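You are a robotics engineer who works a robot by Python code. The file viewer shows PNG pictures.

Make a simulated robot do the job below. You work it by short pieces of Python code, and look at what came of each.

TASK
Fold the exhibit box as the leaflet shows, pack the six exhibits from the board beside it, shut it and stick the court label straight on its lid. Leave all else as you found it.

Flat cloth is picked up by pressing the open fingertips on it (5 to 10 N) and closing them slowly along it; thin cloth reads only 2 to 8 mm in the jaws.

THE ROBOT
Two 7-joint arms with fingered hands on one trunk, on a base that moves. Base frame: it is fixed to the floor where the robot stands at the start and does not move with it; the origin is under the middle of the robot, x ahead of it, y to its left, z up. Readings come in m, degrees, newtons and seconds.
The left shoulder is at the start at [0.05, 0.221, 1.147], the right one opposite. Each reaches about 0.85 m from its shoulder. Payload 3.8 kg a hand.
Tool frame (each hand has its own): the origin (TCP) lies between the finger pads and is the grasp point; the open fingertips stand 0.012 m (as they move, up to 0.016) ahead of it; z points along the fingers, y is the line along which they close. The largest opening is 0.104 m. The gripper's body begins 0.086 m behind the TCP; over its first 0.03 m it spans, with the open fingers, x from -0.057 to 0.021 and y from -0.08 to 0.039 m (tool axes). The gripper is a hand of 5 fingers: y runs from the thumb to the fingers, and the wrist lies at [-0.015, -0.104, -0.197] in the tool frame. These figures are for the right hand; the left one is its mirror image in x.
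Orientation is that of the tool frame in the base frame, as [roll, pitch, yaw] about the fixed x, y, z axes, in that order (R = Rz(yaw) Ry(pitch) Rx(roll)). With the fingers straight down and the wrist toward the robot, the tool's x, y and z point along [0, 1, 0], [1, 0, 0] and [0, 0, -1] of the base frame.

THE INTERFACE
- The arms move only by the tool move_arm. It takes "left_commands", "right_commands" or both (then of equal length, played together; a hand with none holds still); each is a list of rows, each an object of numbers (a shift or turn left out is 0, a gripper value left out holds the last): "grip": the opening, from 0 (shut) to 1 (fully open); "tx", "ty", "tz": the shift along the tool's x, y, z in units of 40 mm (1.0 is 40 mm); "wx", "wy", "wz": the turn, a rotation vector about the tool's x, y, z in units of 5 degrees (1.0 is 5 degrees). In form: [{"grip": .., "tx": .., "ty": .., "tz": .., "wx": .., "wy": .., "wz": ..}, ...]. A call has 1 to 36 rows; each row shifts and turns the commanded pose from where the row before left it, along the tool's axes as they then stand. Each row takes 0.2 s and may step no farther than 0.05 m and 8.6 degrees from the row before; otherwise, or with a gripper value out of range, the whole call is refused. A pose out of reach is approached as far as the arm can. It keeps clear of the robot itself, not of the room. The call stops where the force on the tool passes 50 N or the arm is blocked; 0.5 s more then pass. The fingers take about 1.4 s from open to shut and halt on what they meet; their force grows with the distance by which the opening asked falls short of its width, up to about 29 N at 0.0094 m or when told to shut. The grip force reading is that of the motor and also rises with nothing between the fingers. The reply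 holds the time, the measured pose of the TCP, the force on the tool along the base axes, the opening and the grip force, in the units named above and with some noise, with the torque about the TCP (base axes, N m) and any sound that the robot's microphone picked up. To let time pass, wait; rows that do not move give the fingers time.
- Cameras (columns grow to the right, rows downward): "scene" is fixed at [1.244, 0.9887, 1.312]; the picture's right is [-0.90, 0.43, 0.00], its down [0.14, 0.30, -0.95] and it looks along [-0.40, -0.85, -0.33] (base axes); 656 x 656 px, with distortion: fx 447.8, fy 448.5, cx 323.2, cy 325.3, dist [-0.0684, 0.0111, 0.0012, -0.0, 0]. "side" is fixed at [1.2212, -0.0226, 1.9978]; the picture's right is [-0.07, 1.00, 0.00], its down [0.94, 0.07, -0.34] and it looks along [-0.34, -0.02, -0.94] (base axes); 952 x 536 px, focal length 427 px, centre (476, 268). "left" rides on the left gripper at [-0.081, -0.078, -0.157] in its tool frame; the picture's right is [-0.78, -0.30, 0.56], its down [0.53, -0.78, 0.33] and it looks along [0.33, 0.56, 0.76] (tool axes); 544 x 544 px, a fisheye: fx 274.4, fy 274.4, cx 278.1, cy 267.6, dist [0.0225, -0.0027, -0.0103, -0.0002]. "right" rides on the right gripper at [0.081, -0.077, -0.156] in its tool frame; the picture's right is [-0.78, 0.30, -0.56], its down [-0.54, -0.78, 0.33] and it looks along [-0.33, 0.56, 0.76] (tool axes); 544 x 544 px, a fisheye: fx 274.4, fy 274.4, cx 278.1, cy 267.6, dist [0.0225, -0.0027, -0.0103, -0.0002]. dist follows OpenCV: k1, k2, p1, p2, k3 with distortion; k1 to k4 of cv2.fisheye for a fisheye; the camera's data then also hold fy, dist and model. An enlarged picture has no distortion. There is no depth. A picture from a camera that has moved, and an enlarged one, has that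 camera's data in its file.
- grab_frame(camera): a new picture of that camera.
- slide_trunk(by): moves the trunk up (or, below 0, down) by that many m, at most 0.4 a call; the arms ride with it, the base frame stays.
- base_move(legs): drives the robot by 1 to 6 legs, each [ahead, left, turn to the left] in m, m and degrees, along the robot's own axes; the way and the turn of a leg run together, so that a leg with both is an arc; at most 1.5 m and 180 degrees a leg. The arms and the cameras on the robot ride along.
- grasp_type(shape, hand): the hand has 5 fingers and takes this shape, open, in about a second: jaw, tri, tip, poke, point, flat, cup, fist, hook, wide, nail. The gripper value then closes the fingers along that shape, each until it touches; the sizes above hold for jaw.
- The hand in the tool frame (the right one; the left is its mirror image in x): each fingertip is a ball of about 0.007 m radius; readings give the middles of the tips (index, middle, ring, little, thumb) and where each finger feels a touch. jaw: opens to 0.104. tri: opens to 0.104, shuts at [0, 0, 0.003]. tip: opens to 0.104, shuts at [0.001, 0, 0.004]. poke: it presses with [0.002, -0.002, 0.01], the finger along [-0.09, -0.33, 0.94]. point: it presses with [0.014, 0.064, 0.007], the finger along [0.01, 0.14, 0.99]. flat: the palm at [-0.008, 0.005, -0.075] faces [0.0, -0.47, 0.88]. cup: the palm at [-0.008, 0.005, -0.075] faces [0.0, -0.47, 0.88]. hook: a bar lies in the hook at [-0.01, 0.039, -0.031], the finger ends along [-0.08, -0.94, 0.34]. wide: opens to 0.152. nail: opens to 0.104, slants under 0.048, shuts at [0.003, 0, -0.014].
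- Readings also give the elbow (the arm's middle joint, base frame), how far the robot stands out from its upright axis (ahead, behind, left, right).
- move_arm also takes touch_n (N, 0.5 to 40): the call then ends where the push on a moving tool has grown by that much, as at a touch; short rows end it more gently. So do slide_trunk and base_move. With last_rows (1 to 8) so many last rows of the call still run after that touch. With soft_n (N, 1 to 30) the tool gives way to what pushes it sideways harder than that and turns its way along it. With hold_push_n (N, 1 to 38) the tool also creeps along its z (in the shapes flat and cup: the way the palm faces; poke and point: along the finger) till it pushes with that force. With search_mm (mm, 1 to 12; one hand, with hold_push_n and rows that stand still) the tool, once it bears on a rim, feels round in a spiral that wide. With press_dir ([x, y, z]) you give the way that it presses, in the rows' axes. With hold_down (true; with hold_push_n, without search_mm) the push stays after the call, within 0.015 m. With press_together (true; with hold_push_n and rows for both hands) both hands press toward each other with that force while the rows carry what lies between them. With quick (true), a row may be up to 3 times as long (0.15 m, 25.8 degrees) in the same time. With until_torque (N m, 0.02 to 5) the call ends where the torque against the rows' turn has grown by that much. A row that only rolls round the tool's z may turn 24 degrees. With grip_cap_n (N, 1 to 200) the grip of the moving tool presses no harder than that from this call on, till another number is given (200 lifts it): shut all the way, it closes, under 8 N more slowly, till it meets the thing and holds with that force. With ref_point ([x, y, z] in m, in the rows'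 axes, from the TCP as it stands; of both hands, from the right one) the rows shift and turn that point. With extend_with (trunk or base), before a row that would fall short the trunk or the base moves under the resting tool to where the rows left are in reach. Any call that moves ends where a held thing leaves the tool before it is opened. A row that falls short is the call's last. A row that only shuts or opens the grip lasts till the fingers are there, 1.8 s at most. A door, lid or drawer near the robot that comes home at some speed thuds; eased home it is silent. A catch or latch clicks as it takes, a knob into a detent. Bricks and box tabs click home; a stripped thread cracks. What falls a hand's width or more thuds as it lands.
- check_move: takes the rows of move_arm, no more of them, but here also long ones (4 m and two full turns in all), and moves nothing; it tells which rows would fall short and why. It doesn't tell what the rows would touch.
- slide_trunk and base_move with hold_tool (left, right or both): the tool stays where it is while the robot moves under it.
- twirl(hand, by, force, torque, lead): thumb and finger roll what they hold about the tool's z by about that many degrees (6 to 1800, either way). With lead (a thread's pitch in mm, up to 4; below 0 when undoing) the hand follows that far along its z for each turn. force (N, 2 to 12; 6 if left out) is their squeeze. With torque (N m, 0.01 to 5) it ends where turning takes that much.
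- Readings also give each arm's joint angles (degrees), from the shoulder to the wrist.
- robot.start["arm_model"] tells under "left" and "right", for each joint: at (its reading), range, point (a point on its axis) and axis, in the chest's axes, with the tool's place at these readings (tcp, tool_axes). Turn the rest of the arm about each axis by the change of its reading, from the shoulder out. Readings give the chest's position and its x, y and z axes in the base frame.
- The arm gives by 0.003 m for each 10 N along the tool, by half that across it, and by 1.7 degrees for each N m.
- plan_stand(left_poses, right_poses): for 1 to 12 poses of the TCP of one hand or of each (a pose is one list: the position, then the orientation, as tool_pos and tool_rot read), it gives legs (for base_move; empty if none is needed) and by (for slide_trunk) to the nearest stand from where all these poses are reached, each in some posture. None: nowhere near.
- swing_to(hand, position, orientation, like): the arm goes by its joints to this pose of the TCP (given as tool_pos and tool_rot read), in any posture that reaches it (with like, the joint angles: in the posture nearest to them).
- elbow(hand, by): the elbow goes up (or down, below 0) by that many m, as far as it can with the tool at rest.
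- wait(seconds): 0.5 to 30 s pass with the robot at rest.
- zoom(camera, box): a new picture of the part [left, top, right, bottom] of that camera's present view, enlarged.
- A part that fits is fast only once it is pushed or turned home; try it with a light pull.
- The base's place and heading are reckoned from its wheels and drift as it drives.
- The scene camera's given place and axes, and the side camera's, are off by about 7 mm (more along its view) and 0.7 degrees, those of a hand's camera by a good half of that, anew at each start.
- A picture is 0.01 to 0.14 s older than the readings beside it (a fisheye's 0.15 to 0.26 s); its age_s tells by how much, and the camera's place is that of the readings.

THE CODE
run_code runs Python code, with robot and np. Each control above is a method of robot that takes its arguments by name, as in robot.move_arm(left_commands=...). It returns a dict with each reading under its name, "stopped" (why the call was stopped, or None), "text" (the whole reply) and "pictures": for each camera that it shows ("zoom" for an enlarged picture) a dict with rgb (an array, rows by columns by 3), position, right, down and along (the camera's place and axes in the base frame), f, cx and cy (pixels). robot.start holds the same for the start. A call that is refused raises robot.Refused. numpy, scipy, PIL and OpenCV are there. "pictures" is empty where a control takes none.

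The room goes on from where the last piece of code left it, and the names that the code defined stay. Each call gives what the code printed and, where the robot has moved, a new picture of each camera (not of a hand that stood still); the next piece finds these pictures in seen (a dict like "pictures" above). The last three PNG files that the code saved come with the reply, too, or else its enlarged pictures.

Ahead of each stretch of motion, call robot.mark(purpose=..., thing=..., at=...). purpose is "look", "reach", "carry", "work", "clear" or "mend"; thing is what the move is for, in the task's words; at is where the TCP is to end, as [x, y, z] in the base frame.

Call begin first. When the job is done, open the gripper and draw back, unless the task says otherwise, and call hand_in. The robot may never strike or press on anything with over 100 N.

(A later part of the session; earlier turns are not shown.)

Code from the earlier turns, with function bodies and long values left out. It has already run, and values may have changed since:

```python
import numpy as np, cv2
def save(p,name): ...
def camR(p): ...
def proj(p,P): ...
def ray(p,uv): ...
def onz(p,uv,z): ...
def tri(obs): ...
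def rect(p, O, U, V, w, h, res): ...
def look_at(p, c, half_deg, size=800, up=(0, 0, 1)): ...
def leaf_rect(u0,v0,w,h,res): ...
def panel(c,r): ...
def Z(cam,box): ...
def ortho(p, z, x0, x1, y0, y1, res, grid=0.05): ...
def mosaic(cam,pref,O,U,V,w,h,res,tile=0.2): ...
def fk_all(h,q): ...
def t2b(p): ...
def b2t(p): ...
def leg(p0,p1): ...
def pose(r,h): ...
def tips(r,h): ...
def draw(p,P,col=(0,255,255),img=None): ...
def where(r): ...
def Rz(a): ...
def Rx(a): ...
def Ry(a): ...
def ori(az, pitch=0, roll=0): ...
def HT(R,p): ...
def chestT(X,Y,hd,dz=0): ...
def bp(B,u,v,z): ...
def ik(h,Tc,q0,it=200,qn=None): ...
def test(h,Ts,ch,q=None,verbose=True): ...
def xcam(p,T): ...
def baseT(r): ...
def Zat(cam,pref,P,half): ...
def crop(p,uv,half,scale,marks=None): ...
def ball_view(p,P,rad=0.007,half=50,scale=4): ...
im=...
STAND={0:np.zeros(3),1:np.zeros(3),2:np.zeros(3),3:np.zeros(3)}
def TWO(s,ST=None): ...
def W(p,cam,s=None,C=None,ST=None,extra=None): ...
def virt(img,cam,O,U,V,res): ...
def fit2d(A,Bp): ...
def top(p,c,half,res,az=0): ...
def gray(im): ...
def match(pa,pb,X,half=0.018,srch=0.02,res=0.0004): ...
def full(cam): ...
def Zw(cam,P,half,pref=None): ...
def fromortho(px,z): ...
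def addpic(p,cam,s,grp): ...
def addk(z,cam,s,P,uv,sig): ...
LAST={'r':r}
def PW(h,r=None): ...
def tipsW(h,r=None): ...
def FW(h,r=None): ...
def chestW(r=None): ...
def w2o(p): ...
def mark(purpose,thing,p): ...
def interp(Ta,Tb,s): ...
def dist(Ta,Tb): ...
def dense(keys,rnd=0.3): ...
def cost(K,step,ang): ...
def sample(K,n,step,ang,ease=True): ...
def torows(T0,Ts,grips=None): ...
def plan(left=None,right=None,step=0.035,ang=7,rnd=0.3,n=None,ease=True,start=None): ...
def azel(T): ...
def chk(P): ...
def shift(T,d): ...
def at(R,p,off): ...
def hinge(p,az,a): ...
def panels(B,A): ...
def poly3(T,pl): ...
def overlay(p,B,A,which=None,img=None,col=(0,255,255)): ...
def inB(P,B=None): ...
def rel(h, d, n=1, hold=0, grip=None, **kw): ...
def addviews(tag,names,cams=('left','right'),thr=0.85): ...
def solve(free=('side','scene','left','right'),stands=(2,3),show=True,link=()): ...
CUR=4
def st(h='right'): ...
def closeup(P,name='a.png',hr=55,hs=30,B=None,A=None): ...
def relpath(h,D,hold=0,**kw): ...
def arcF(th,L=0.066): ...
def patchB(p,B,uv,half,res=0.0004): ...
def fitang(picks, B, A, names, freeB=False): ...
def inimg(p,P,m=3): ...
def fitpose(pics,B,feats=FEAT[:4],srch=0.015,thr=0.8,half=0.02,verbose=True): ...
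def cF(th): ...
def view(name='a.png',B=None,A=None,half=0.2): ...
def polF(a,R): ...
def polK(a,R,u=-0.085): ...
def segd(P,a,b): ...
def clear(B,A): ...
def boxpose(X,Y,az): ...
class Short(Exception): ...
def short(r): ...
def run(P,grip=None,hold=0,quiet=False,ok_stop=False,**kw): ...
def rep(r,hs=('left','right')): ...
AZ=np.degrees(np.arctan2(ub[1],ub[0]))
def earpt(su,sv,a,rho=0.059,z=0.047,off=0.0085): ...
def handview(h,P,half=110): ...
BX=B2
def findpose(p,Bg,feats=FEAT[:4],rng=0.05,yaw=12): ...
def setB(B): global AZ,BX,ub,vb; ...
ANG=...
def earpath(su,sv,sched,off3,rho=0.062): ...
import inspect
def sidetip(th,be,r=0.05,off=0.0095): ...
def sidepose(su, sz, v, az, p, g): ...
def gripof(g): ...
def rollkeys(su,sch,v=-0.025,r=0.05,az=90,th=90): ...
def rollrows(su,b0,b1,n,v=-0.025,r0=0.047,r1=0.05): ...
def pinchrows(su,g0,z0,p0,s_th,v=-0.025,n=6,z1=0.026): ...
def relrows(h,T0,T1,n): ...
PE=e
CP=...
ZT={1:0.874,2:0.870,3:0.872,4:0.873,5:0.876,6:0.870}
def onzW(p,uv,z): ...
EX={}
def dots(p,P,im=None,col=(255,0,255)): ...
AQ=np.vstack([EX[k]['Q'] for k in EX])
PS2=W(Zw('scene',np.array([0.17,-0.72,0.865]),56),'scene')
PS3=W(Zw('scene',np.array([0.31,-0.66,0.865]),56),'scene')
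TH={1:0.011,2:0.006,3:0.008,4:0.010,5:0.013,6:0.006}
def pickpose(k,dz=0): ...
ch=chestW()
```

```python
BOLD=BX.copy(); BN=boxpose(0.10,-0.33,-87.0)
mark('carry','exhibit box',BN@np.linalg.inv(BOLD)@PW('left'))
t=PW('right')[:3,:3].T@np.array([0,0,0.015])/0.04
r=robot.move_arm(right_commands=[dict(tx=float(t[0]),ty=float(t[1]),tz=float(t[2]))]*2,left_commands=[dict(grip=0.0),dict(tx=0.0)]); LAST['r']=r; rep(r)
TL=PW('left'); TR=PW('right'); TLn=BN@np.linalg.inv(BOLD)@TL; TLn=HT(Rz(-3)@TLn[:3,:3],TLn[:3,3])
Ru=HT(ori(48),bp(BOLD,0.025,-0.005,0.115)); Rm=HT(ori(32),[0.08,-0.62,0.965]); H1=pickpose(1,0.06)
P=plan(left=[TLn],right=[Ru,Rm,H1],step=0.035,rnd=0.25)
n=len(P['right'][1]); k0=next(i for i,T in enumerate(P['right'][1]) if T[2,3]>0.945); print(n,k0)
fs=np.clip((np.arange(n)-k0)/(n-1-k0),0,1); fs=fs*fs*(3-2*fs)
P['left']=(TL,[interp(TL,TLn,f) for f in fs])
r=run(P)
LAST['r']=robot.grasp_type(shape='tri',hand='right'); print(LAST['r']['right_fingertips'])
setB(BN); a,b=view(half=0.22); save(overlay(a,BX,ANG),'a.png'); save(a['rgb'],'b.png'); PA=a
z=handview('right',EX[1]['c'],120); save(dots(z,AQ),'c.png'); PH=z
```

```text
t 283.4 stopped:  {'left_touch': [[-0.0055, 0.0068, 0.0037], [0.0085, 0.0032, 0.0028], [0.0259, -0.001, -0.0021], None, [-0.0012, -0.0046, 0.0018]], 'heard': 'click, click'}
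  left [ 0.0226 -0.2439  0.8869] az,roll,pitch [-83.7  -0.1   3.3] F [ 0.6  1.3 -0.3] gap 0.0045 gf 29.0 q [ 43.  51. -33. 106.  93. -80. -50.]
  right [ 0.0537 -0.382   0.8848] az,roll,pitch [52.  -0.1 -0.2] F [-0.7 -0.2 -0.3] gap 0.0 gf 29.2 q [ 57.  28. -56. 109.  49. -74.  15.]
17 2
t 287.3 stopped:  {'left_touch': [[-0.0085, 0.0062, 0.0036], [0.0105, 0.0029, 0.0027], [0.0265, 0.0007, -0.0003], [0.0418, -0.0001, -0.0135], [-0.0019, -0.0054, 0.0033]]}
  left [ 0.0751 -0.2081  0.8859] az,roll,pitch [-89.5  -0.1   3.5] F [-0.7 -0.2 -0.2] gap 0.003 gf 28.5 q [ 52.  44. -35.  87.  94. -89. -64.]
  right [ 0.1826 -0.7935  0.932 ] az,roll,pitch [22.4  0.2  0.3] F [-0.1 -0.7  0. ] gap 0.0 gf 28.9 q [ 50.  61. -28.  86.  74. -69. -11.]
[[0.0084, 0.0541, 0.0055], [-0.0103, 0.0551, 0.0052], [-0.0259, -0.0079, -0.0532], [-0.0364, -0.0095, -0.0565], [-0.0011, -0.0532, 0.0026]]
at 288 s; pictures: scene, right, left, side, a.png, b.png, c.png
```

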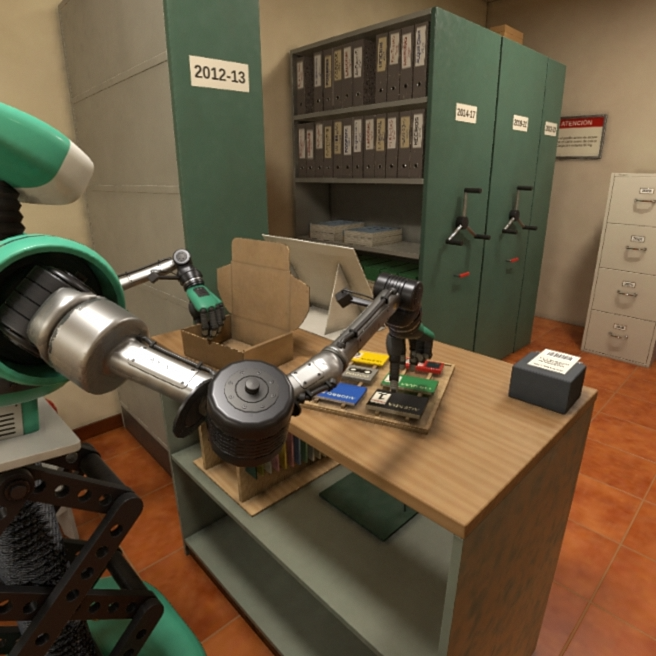

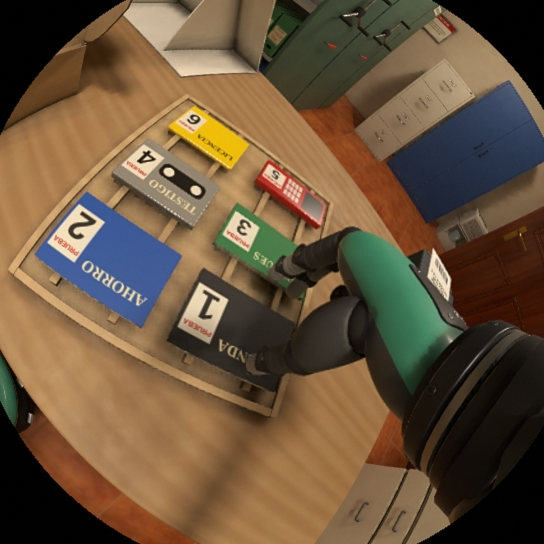

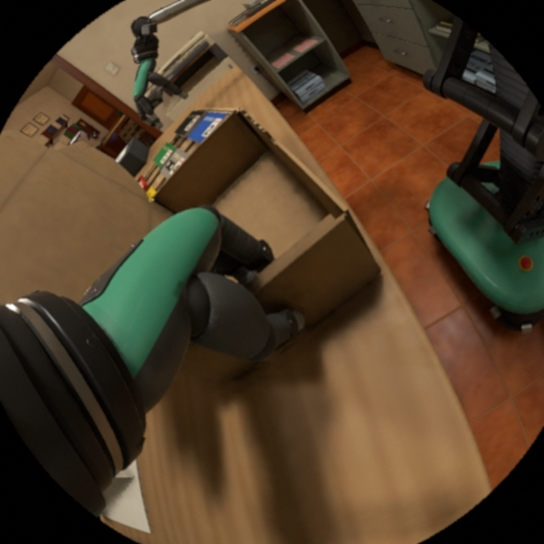

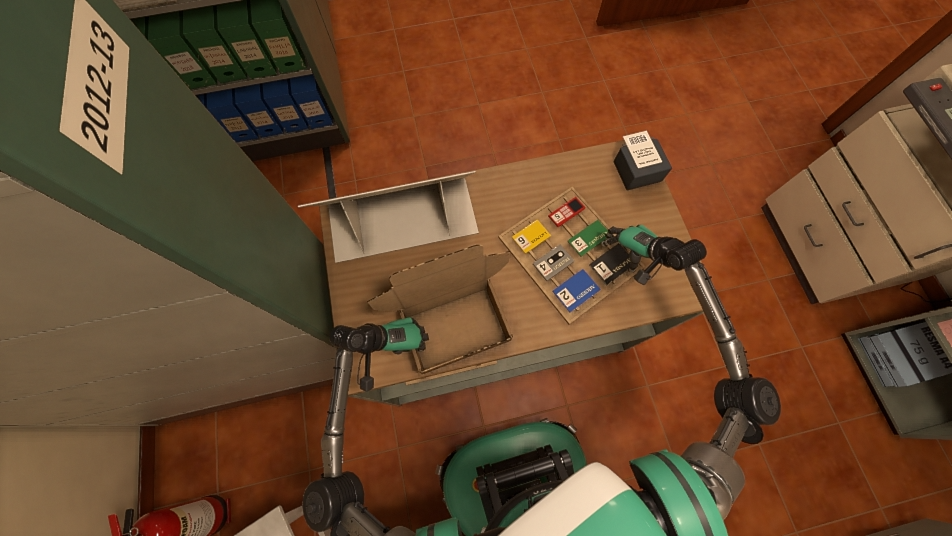

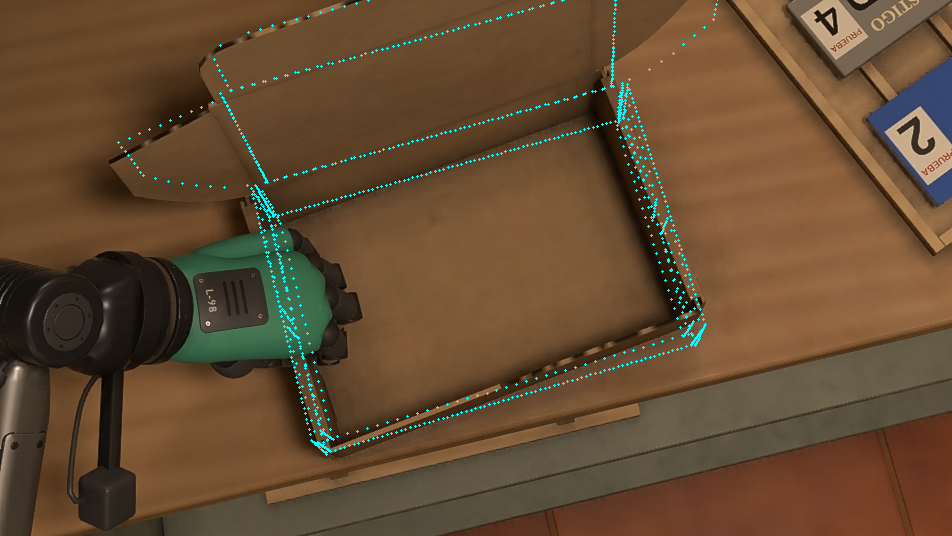

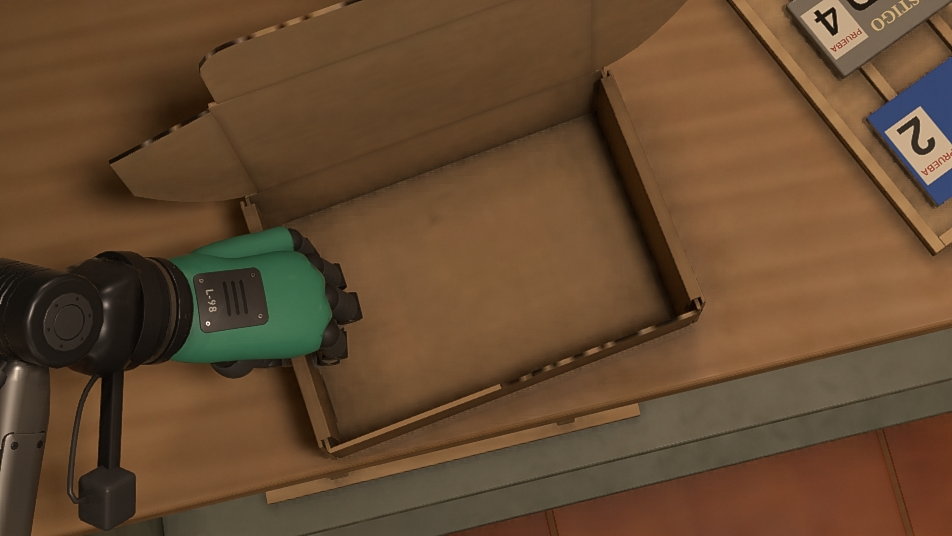

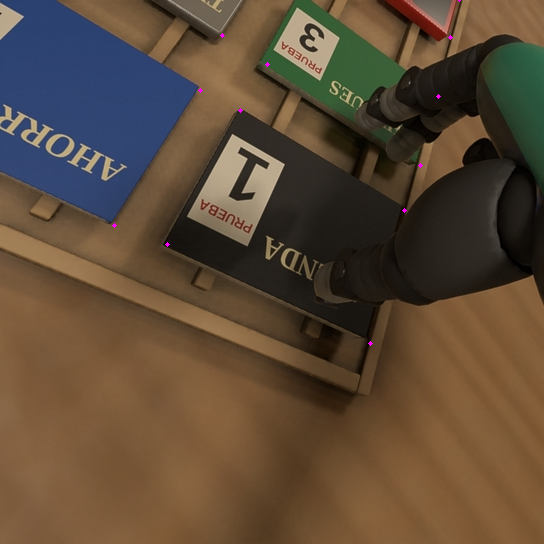

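```python
picks=[(PA,'SR',(0.074,-0.0808),(243,201)),(PA,'SL',(0.074,0.0808),(607,67)),(PA,'SR',(0.074,0.0808),(323,447)),(PA,'SL',(0.074,-0.0808),(702,302)),(PA,'F',(0.0728,-0.121),(331,452)),(PA,'F',(0.0728,0.121),(697,309)),(PA,'DR',(0.064,-0.126),(110,162)),(PA,'L',(0.1555,0.1135),(211,105))]
A2_,B2_=fitang(picks,BX,ANG,['F','L'],freeB=True); setB(B2_); ANG.update(A2_); print(np.round(BX[:3,3],4),AZ)
def opening(k,extra=0.010): return (EX[k]['W']+extra)/0.104
mark('reach','exhibit 1',pickpose(1))
TL=PW('left'); 
r=robot.move_arm(left_commands=[dict(grip=0.2),dict(tx=0.0)],right_commands=[dict(grip=opening(1)),dict(tx=0.0)]); LAST['r']=r; rep(r)
L1=HT(ori(AZ-90,4,0),PW('left')[:3,3]+[0,0,0.07]); LPARK=HT(ori(AZ-48,42,0),bp(BX,-0.19,-0.055,0.15))
P=plan(left=[L1,LPARK],right=[pickpose(1,0.012)],step=0.03,rnd=0.25)
n=len(P['left'][1]); k0=next(i for i,T in enumerate(P['left'][1]) if T[2,3]>0.95); gl=[None]*n; gl[k0]=0.0
r=run(P,grip={'left':gl}); print(np.round(tipsW('right'),4), r['right_fingertips'])
z=handview('right',EX[1]['c'],110); save(dots(z,AQ),'c.png')
b=W(Zw('scene',EX[1]['c'],50),'scene'); save(b['rgb'],'b.png')
a,_=view(half=0.2); save(overlay(a,BX,ANG),'a.png')
```

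```text
{'F': 86.4, 'L': -1.8} res mm [1.  1.6 0.9 1.8 1.5 3.3 1.3 2.1] [-1.58  3.94  4.49]
[ 0.1039 -0.3282  0.8512] 7.490980136611906
t 289.5 stopped:  {'left_mean force': [-0.09, 0.01, 0.16], 'right_mean force': [0.13, -0.01, -0.05]}
  left [ 0.075  -0.2082  0.8861] az,roll,pitch [-89.6  -0.1   3.4] F [ 0.7 -0.3  0.4] gap 0.0206 gf 0.0 q [ 52.  44. -35.  87.  94. -89. -64.]
  right [ 0.1824 -0.7932  0.9318] az,roll,pitch [22.3  0.1  0.3] F [ 0.3 -0.5 -0.2] gap 0.0835 gf 0.0 q [ 50.  61. -28.  86.  74. -69. -10.]
t 292.4 stopped:  {}
  left [ 0.0251 -0.1487  1.002 ] az,roll,pitch [-40.7   0.3  41.9] F [ 0.4  0.1 -0.6] gap 0.0 gf 29.0 q [-14.  51.  28. 126. 106. -44. -44.]
  right [ 0.18   -0.7945  0.8857] az,roll,pitch [22.6  0.  -0.1] F [-0.5  0.9  0.8] gap 0.0835 gf 0.1 q [ 46.  60. -28.  84.  73. -64. -12.]
[[ 0.222  -0.7689  0.882 ]
 [ 0.2288 -0.7843  0.8814]
 [ 0.1827 -0.8201  0.9408]
 [ 0.1864 -0.8311  0.9475]
 [ 0.1349 -0.8132  0.8829]] [[0.0075, 0.0487, 0.0036], [-0.0093, 0.049, 0.0042], [-0.0247, -0.0074, -0.0551], [-0.0363, -0.0082, -0.0618], [0.0001, -0.0488, 0.0029]]
at 292 s; pictures: scene, right, left, side, c.png, b.png, a.png
```

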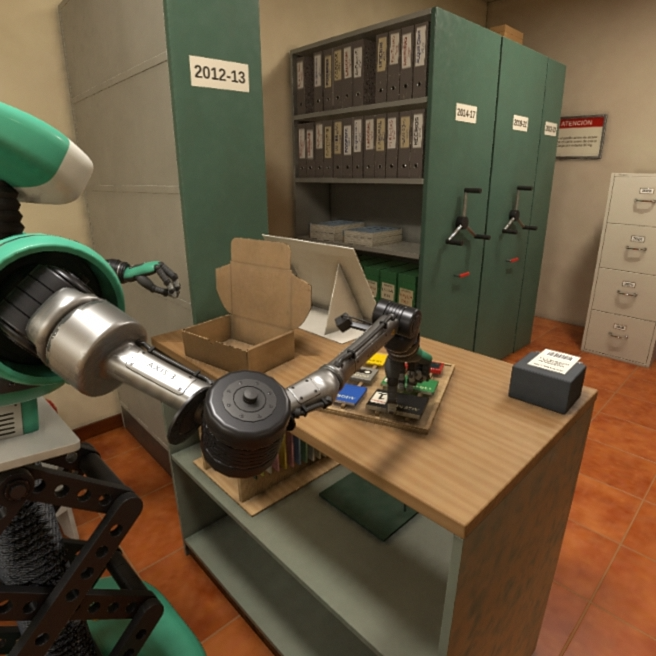

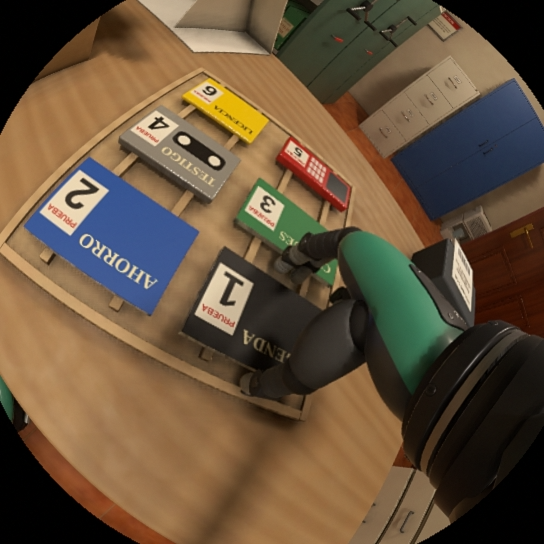

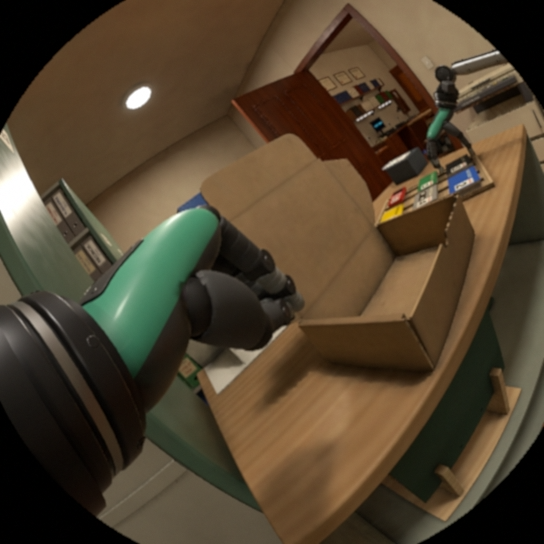

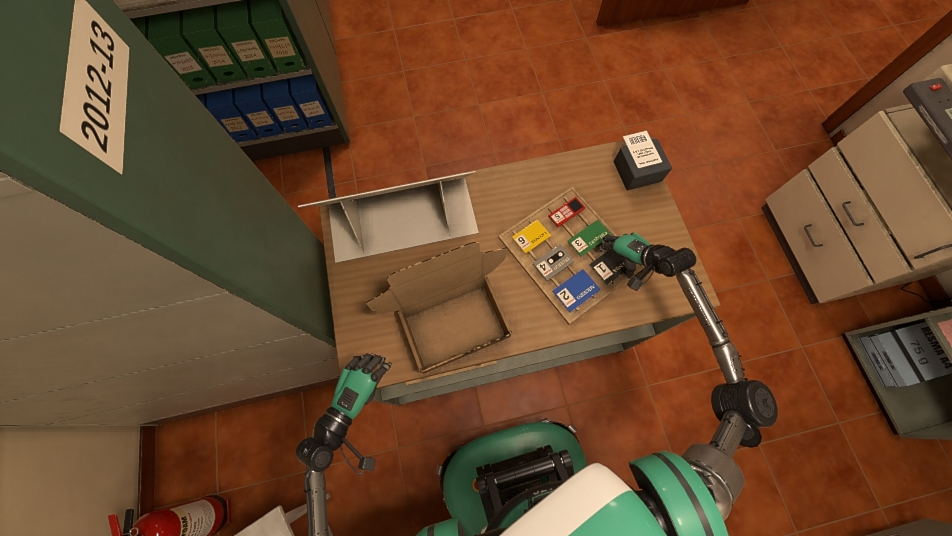

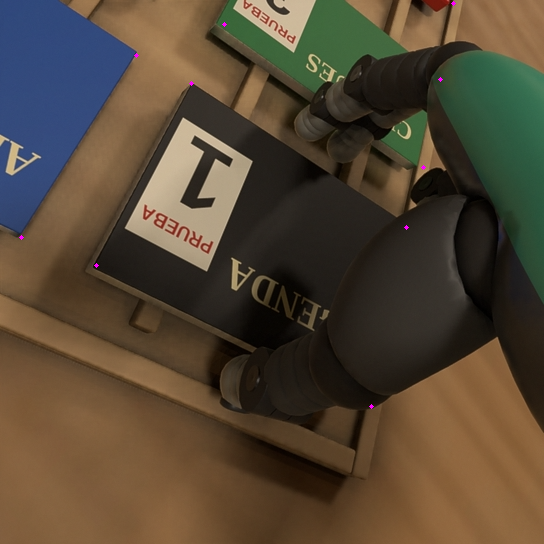

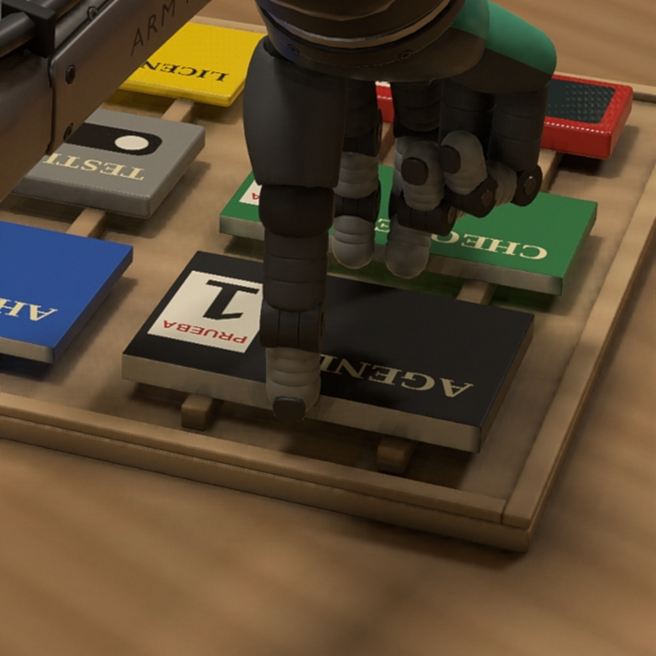

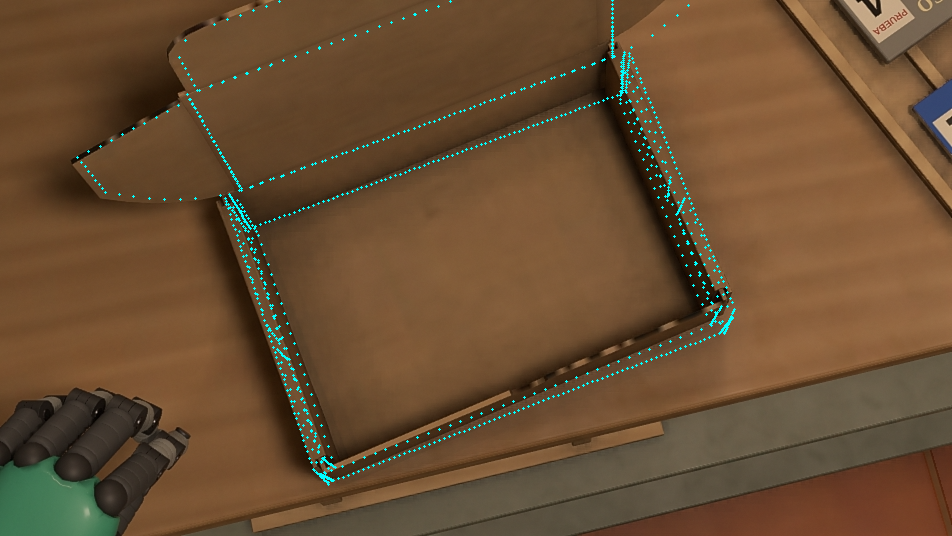

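```python
PA=a
T=pickpose(1); d=T[:3,3]-PW('right')[:3,3]
r=rel('right',d,n=3,touch_n=3)
r=robot.move_arm(right_commands=[dict(grip=0.5),dict(tx=0.0)],grip_cap_n=12); LAST['r']=r; rep(r,['right'])
mark('carry','exhibit 1',bp(BX,0.046,0.003,0.012))
r=rel('right',[0,0,0.04],n=3,hold=2)
b=W(Zw('scene',EX[1]['c']+[0,0,0.03],50),'scene'); save(b['rgb'],'b.png')
save(PA['rgb'],'a.png')
```

```text
t 293.5 stopped:  {}
  right [ 0.1796 -0.7939  0.8734] az,roll,pitch [22.6  0.  -0.1] F [1.2 0.2 0.5] gap 0.0835 gf 0.1 q [ 44.  60. -29.  84.  72. -62. -12.]
t 295.0 stopped:  {'left_mean force': [-0.02, -0.18, 0.16], 'right_mean force': [0.17, 0.29, -0.04], 'right_touch': [[0.009, 0.0377, 0.004], [-0.0091, 0.0374, 0.0042], None, None, [-0.0004, -0.0364, 0.0028]]}
  right [ 0.1798 -0.7939  0.8739] az,roll,pitch [22.6  0.  -0.1] F [ 0.1  0.7 -1.1] gap 0.0692 gf 12.2 q [ 44.  60. -29.  84.  72. -62. -12.]
t 296.1 stopped:  {'left_mean force': [0.25, -0.3, 0.08], 'right_mean force': [0.24, 0.23, -0.32], 'right_touch': [[0.0083, 0.0369, 0.0036], [-0.009, 0.0386, 0.0029], None, None, [0.0002, -0.0369, 0.0028]]}
  right [ 0.1821 -0.7937  0.9149] az,roll,pitch [22.6  0.  -0.1] F [-0.7 -0.2 -0.8] gap 0.0693 gf 12.1 q [ 48.  61. -28.  85.  73. -67. -11.]
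at 296 s; pictures: scene, right, side, b.png, a.png
```

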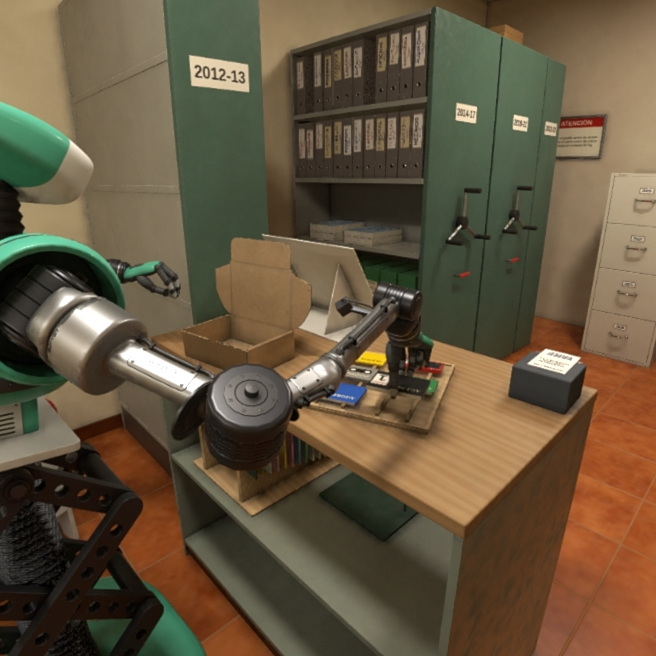

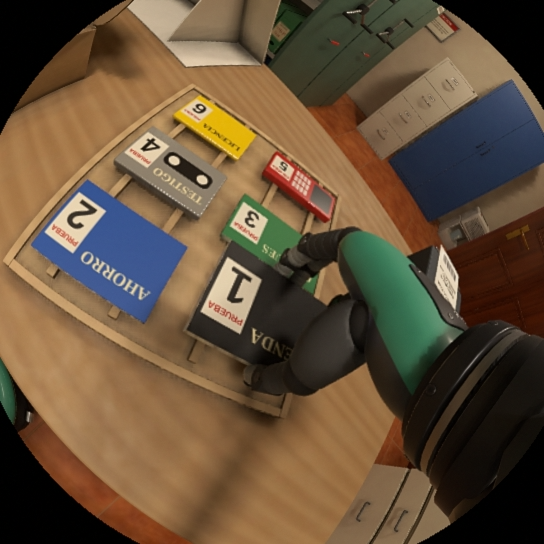

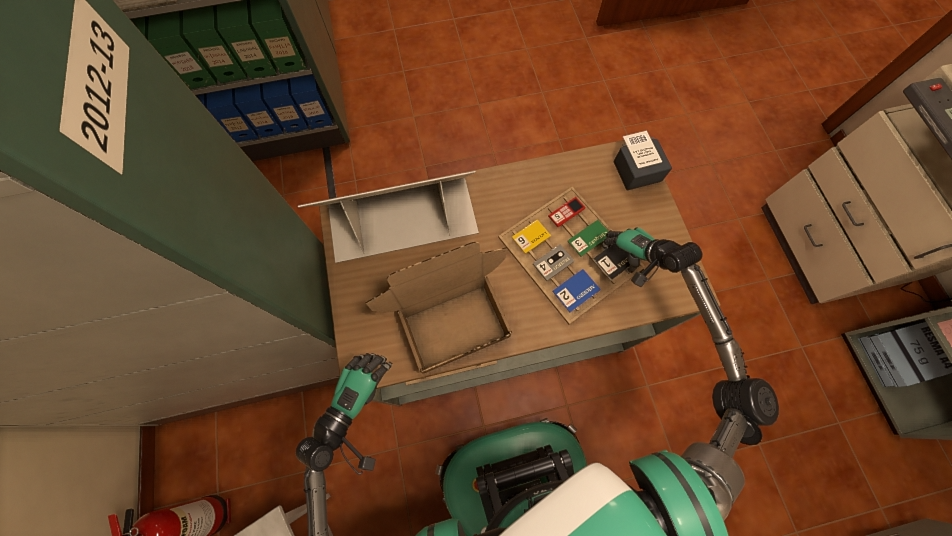

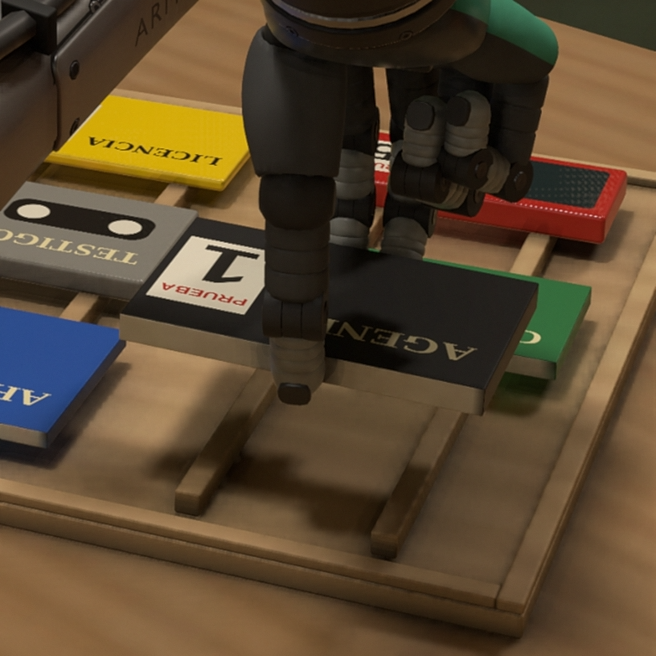

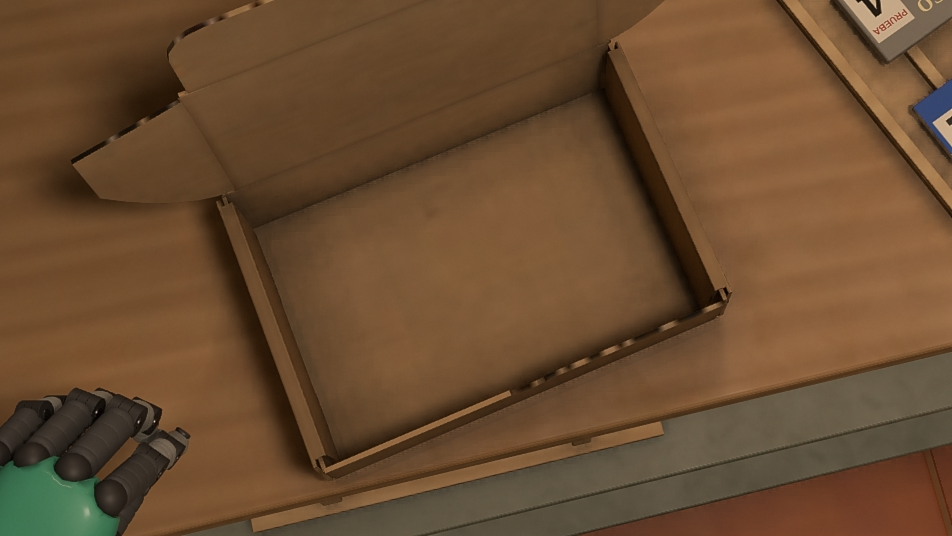

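```python
picks=[(PA,'SR',(0.074,-0.0808),(220,202)),(PA,'SL',(0.074,0.0808),(616,43)),(PA,'SR',(0.074,0.0808),(316,468)),(PA,'SL',(0.074,-0.0808),(729,293)),(PA,'F',(0.0728,-0.121),(326,471)),(PA,'F',(0.0728,0.121),(723,301)),(PA,'DR',(0.064,-0.126),(72,161)),(PA,'L',(0.1555,0.1135),(180,96)),
(PA,'B',(-0.116,0.0785),(254,228)),(PA,'B',(0.116,0.0785),(599,89)),(PA,'B',(-0.121,-0.082,-0.003),(327,479)),(PA,'B',(0.121,-0.082,-0.003),(724,316))]
A2_,B2_=fitang(picks,BX,ANG,['F','L','K'],freeB=True); setB(B2_); ANG.update(A2_); print(np.round(BX[:3,3],4),AZ)
def placepose(u,zb,k,dz=0,v=0.002):
    # zb: height of what the exhibit is laid on, above the box floor
    return at(ori(AZ+90),bp(BX,u,v,0.002+zb+max(TH[k]/2,0.0035)+dz),[-0.001,0,0.0035])
def carry(k,u,zb,via=None,hov=0.025):
    T0=PW('right'); over=placepose(u,0,k,0.1); 
    K=[HT(ori(32),[T0[0,3]-0.02,T0[1,3]+0.03,0.95])]+(via or [])+[HT(ori(AZ+78),bp(BX,0.2,-0.012,0.115)),over,placepose(u,zb,k,hov)]
    return plan(right=K,step=0.04,ang=8,rnd=0.25)
P=carry(1,0.046,0); print(len(P['right'][1])); chk(P)
for T in P['right'][1]: print(np.round(inB(np.array([T[:3,3]]))[0],3),end=' ')
```

```text
{'F': 86.5, 'L': 5.5, 'K': 83.7} res mm [2.1 1.4 1.  0.9 1.7 2.8 1.3 1.  1.4 2.9 5.8 5.8] [-1.36  5.2   2.03]
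[ 0.1088 -0.3262  0.8512] 9.516945949806288
16
right: every row is in reach
right fingertips at the last pose, as now bent (base frame): [[0.945, -0.097, 0.883], [0.93, -0.104, 0.883], [0.897, -0.068, 0.953], [0.885, -0.072, 0.957], [0.905, -0.022, 0.884]]
[ 0.459 -0.011  0.079] [ 0.431 -0.016  0.092] [ 0.402 -0.017  0.099] [ 0.371 -0.017  0.103] [ 0.341 -0.017  0.105] [ 0.31  -0.016  0.108] [ 0.278 -0.014  0.11 ] [ 0.243 -0.013  0.111] [ 0.208 -0.011  0.113] [ 0.173 -0.009  0.113] [ 0.137 -0.007  0.113] [ 0.102 -0.004  0.112] [ 0.068 -0.001  0.103] [0.047 0.001 0.077] [0.046 0.001 0.05 ] [0.046 0.001 0.036]
at 296 s; pictures: scene, side
```

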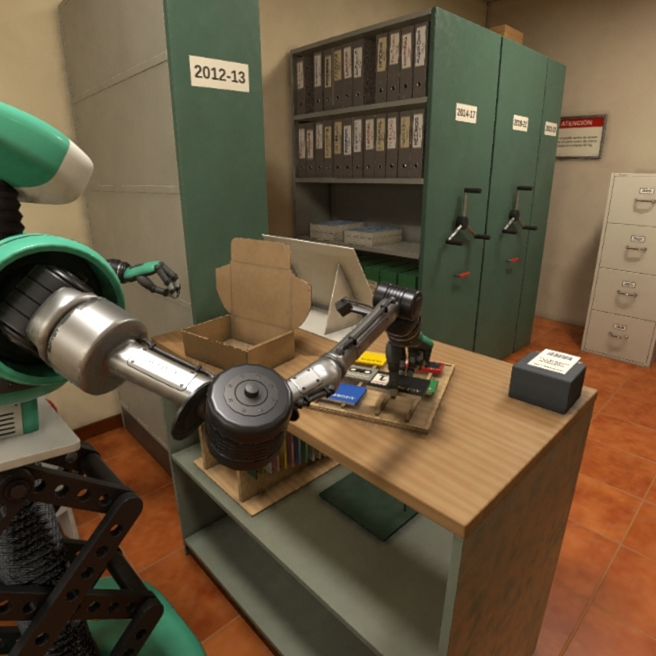

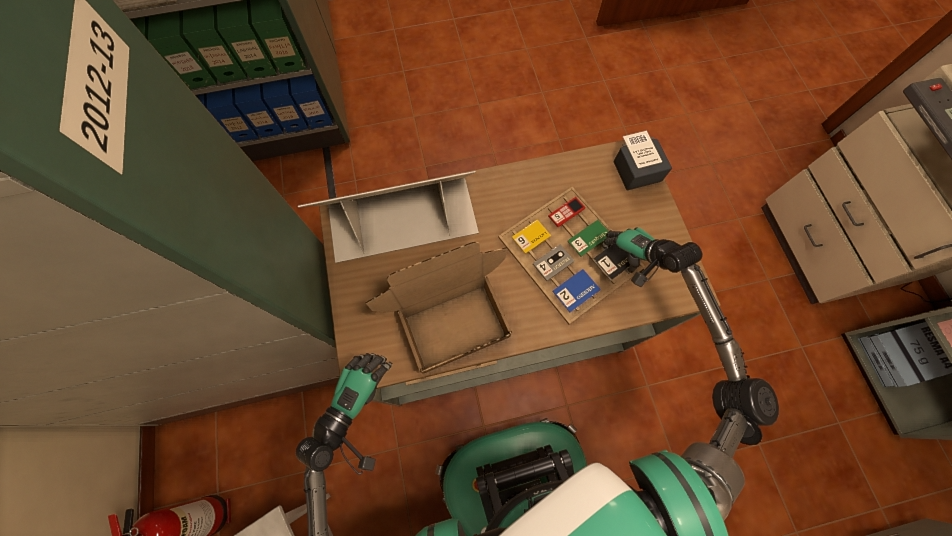

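```python
PL_=handview('left',bp(BX,-0.02,-0.02,0.05),135); save(overlay(PL_,BX,ANG),'a.png'); save(PL_['rgb'],'b.png')
PS_=W(Zw('scene',bp(BX,0,0,0.1),85),'scene'); save(overlay(PS_,BX,ANG),'c.png')
```

```text
at 296 s; pictures: a.png, b.png, c.png
```

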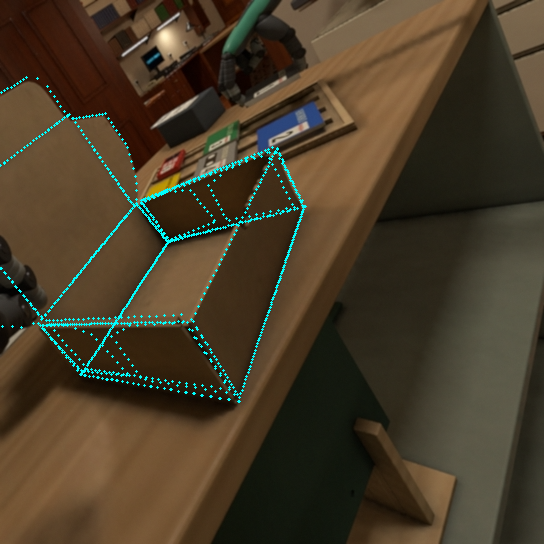

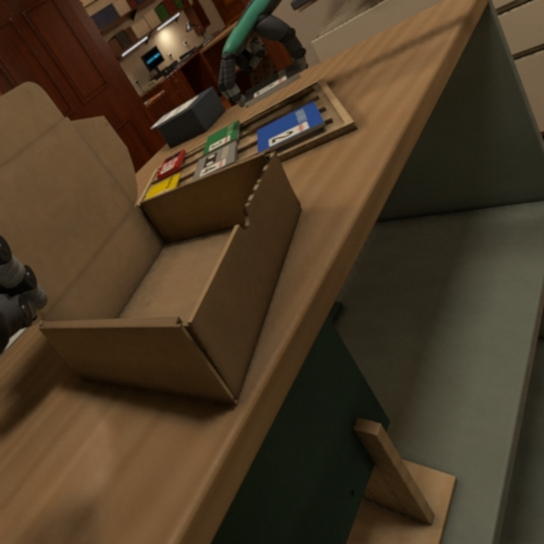

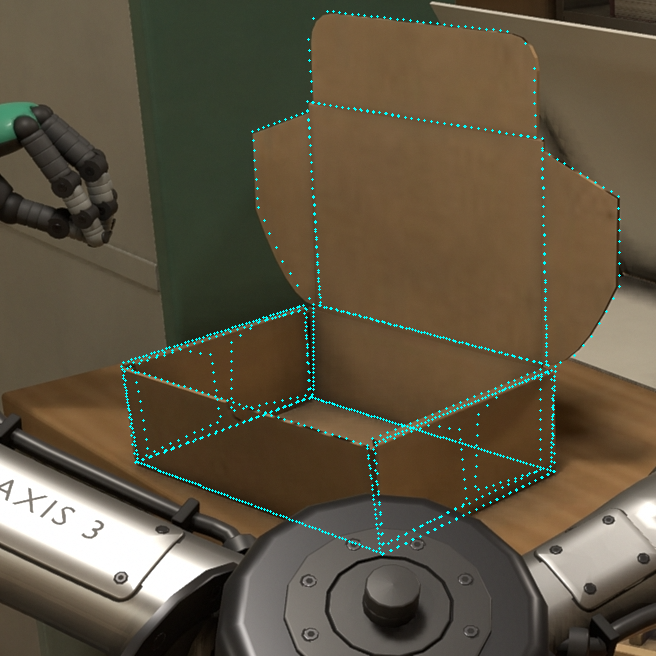

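```python
P=carry(1,0.046,0,hov=0.016)
run(P)
r=rel('right',[0,0,-0.02],n=4,touch_n=2.5); st('right')
z=handview('right',bp(BX,0.0,0,0.02),150); save(z['rgb'],'a.png')
z=handview('right',bp(BX,-0.117,0,0.0),50); save(np.clip(z['rgb']*1.4,0,255).astype(np.uint8),'b.png')
a,_=view(half=0.16); save(a['rgb'],'c.png')
```

```text
t 299.7 stopped:  {'right_touch': [[0.0082, 0.0378, 0.0038], [-0.009, 0.0368, 0.0037], None, None, [0.0014, -0.0366, 0.0035]]}
  right [ 0.1176 -0.3731  0.8776] az,roll,pitch [99.4  0.1  0.1] F [-0.7  0.3  0.1] gap 0.0691 gf 12.3 q [ 67.  13. -51.  69.  80. -83. -55.]
t 301.1 stopped: stopped in row 4 (right hand): the force on the tool changed by as much as was asked; the  {'right_touch': [[0.0083, 0.037, 0.0043], [-0.0088, 0.0377, 0.0044], None, None, [-0.0003, -0.0382, 0.0028]]}
  right [ 0.1169 -0.3711  0.8649] az,roll,pitch [99.4  0.   0.2] F [-0.  -0.2  0.6] gap 0.0687 gf 11.9 q [ 66.  13. -51.  69.  79. -82. -56.]
   tips [[0.0039, -0.0077, 0.0097], [0.0886, 0.0008, 0.0105]] [0.0083, 0.0417, 0.0041] Fbox [ 0.2 -0.1  0.6] touch [[0.0083, 0.037, 0.0043], [-0.0088, 0.0377, 0.0044], None, None, [-0.0003, -0.0382, 0.0028]]
at 301 s; pictures: scene, right, side, a.png, b.png, c.png
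```

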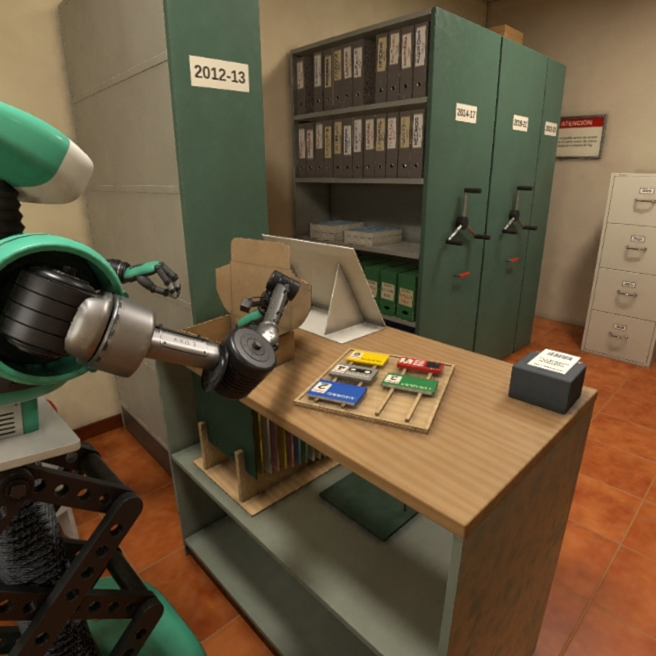

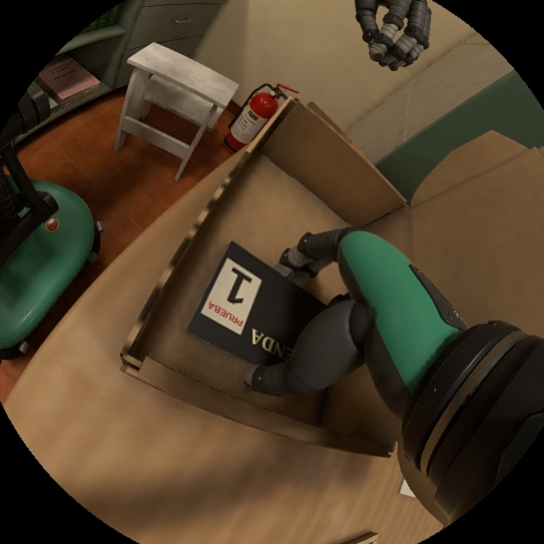

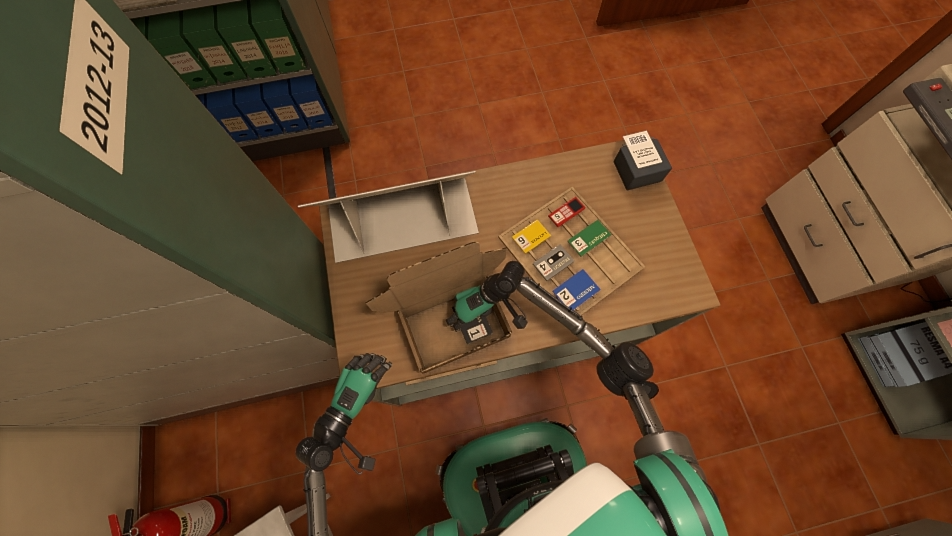

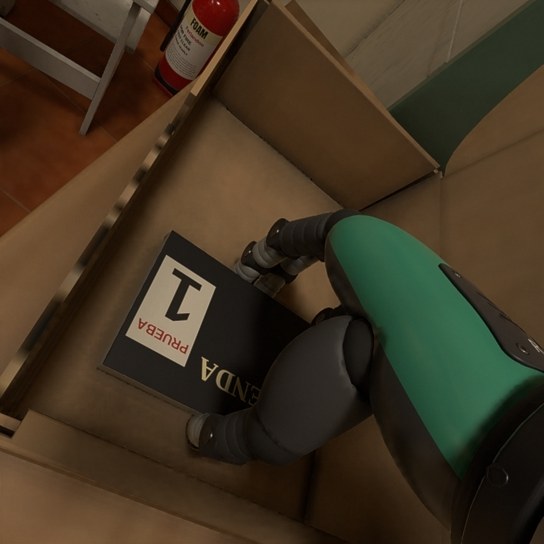

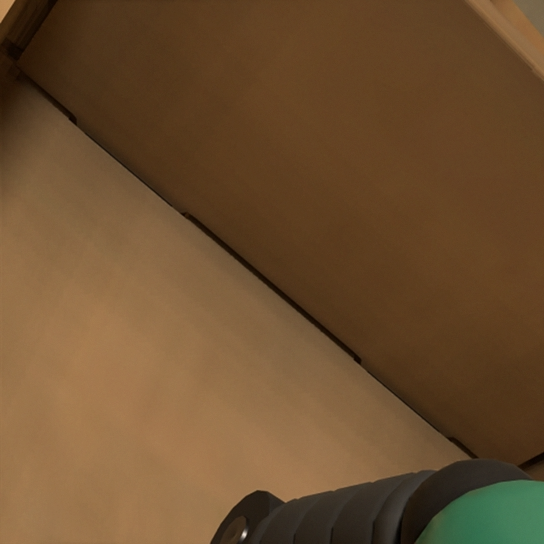

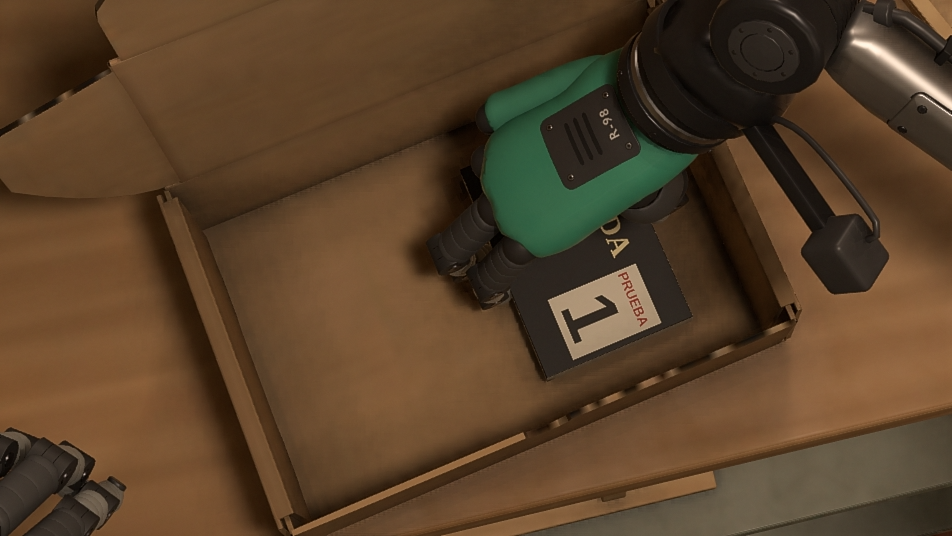

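```python
z=handview('right',bp(BX,0.045,-0.05,0.01),60); save(np.clip(z['rgb']*1.7,0,255).astype(np.uint8),'a.png'); PZ=z
s_=W(Zw('side',bp(BX,0.045,-0.04,0.01),22),'side'); save(np.clip(s_['rgb']*1.5,0,255).astype(np.uint8),'b.png'); PZ2=s_
```

```text
at 301 s; pictures: a.png, b.png
```

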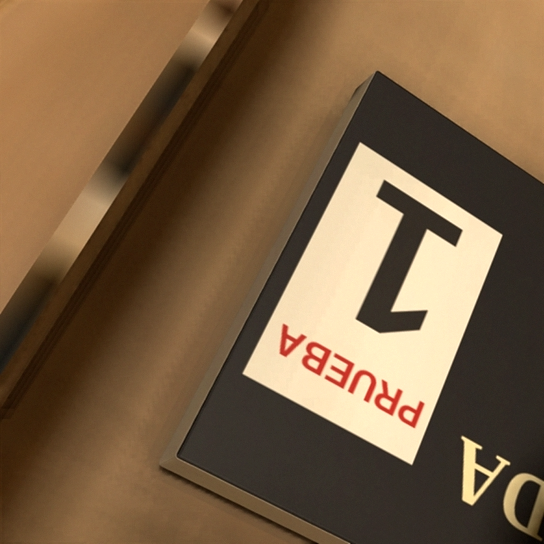

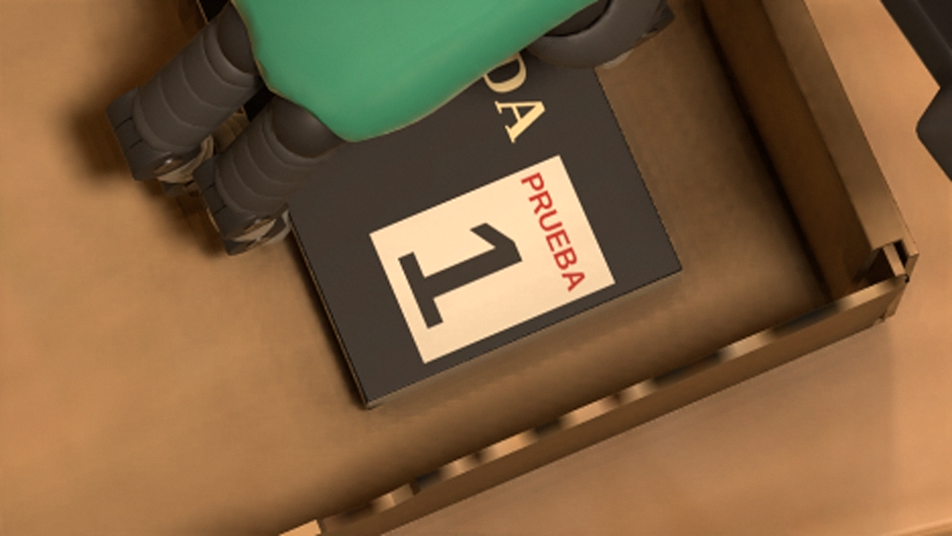

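```python
def tri2(obs):
    A=np.zeros((3,3)); b=np.zeros(3)
    for p,uv in obs:
        d=ray(p,uv); d=d/np.linalg.norm(d); M=np.eye(3)-np.outer(d,d); A+=M; b+=M@p['position']
    X=np.linalg.solve(A,b); return X,[round(float(np.linalg.norm(np.cross(ray(p,uv)/np.linalg.norm(ray(p,uv)),X-p['position']))*1000),1) for p,uv in obs]
for h,s in [((377,71),(367,403)),((177,456),(681,268)),((359,143),(424,362)),((243,374),(614,283))]:
    X,e=tri2([(PZ,h),(PZ2,s)]); print(np.round(X,4),e)
for zz in (0.864,0.868,0.872):
    print(zz,np.linalg.norm(onzW(PZ,(377,71),zz)-onzW(PZ,(177,456),zz)),np.linalg.norm(onzW(PZ2,(367,403),zz)-onzW(PZ2,(681,268),zz)))
print(np.round(tipsW('right')[[0,1,4]],4))
```

```text
[ 0.0558 -0.3455  0.871 ] [1.0, 1.0]
[ 0.0677 -0.4183  0.8748] [0.6, 0.6]
[ 0.0612 -0.3595  0.8716] [0.7, 0.7]
[ 0.0683 -0.4035  0.8737] [0.8, 0.8]
0.864 0.0761277617114993 0.07473449714012395
0.868 0.07430718193257477 0.07447007822183192
0.872 0.07248660215365034 0.07420565930353985
[[ 0.1019 -0.3313  0.8609]
 [ 0.1185 -0.3282  0.8615]
 [ 0.1242 -0.4135  0.8617]]
at 301 s; pictures: none, as the robot has not moved
```

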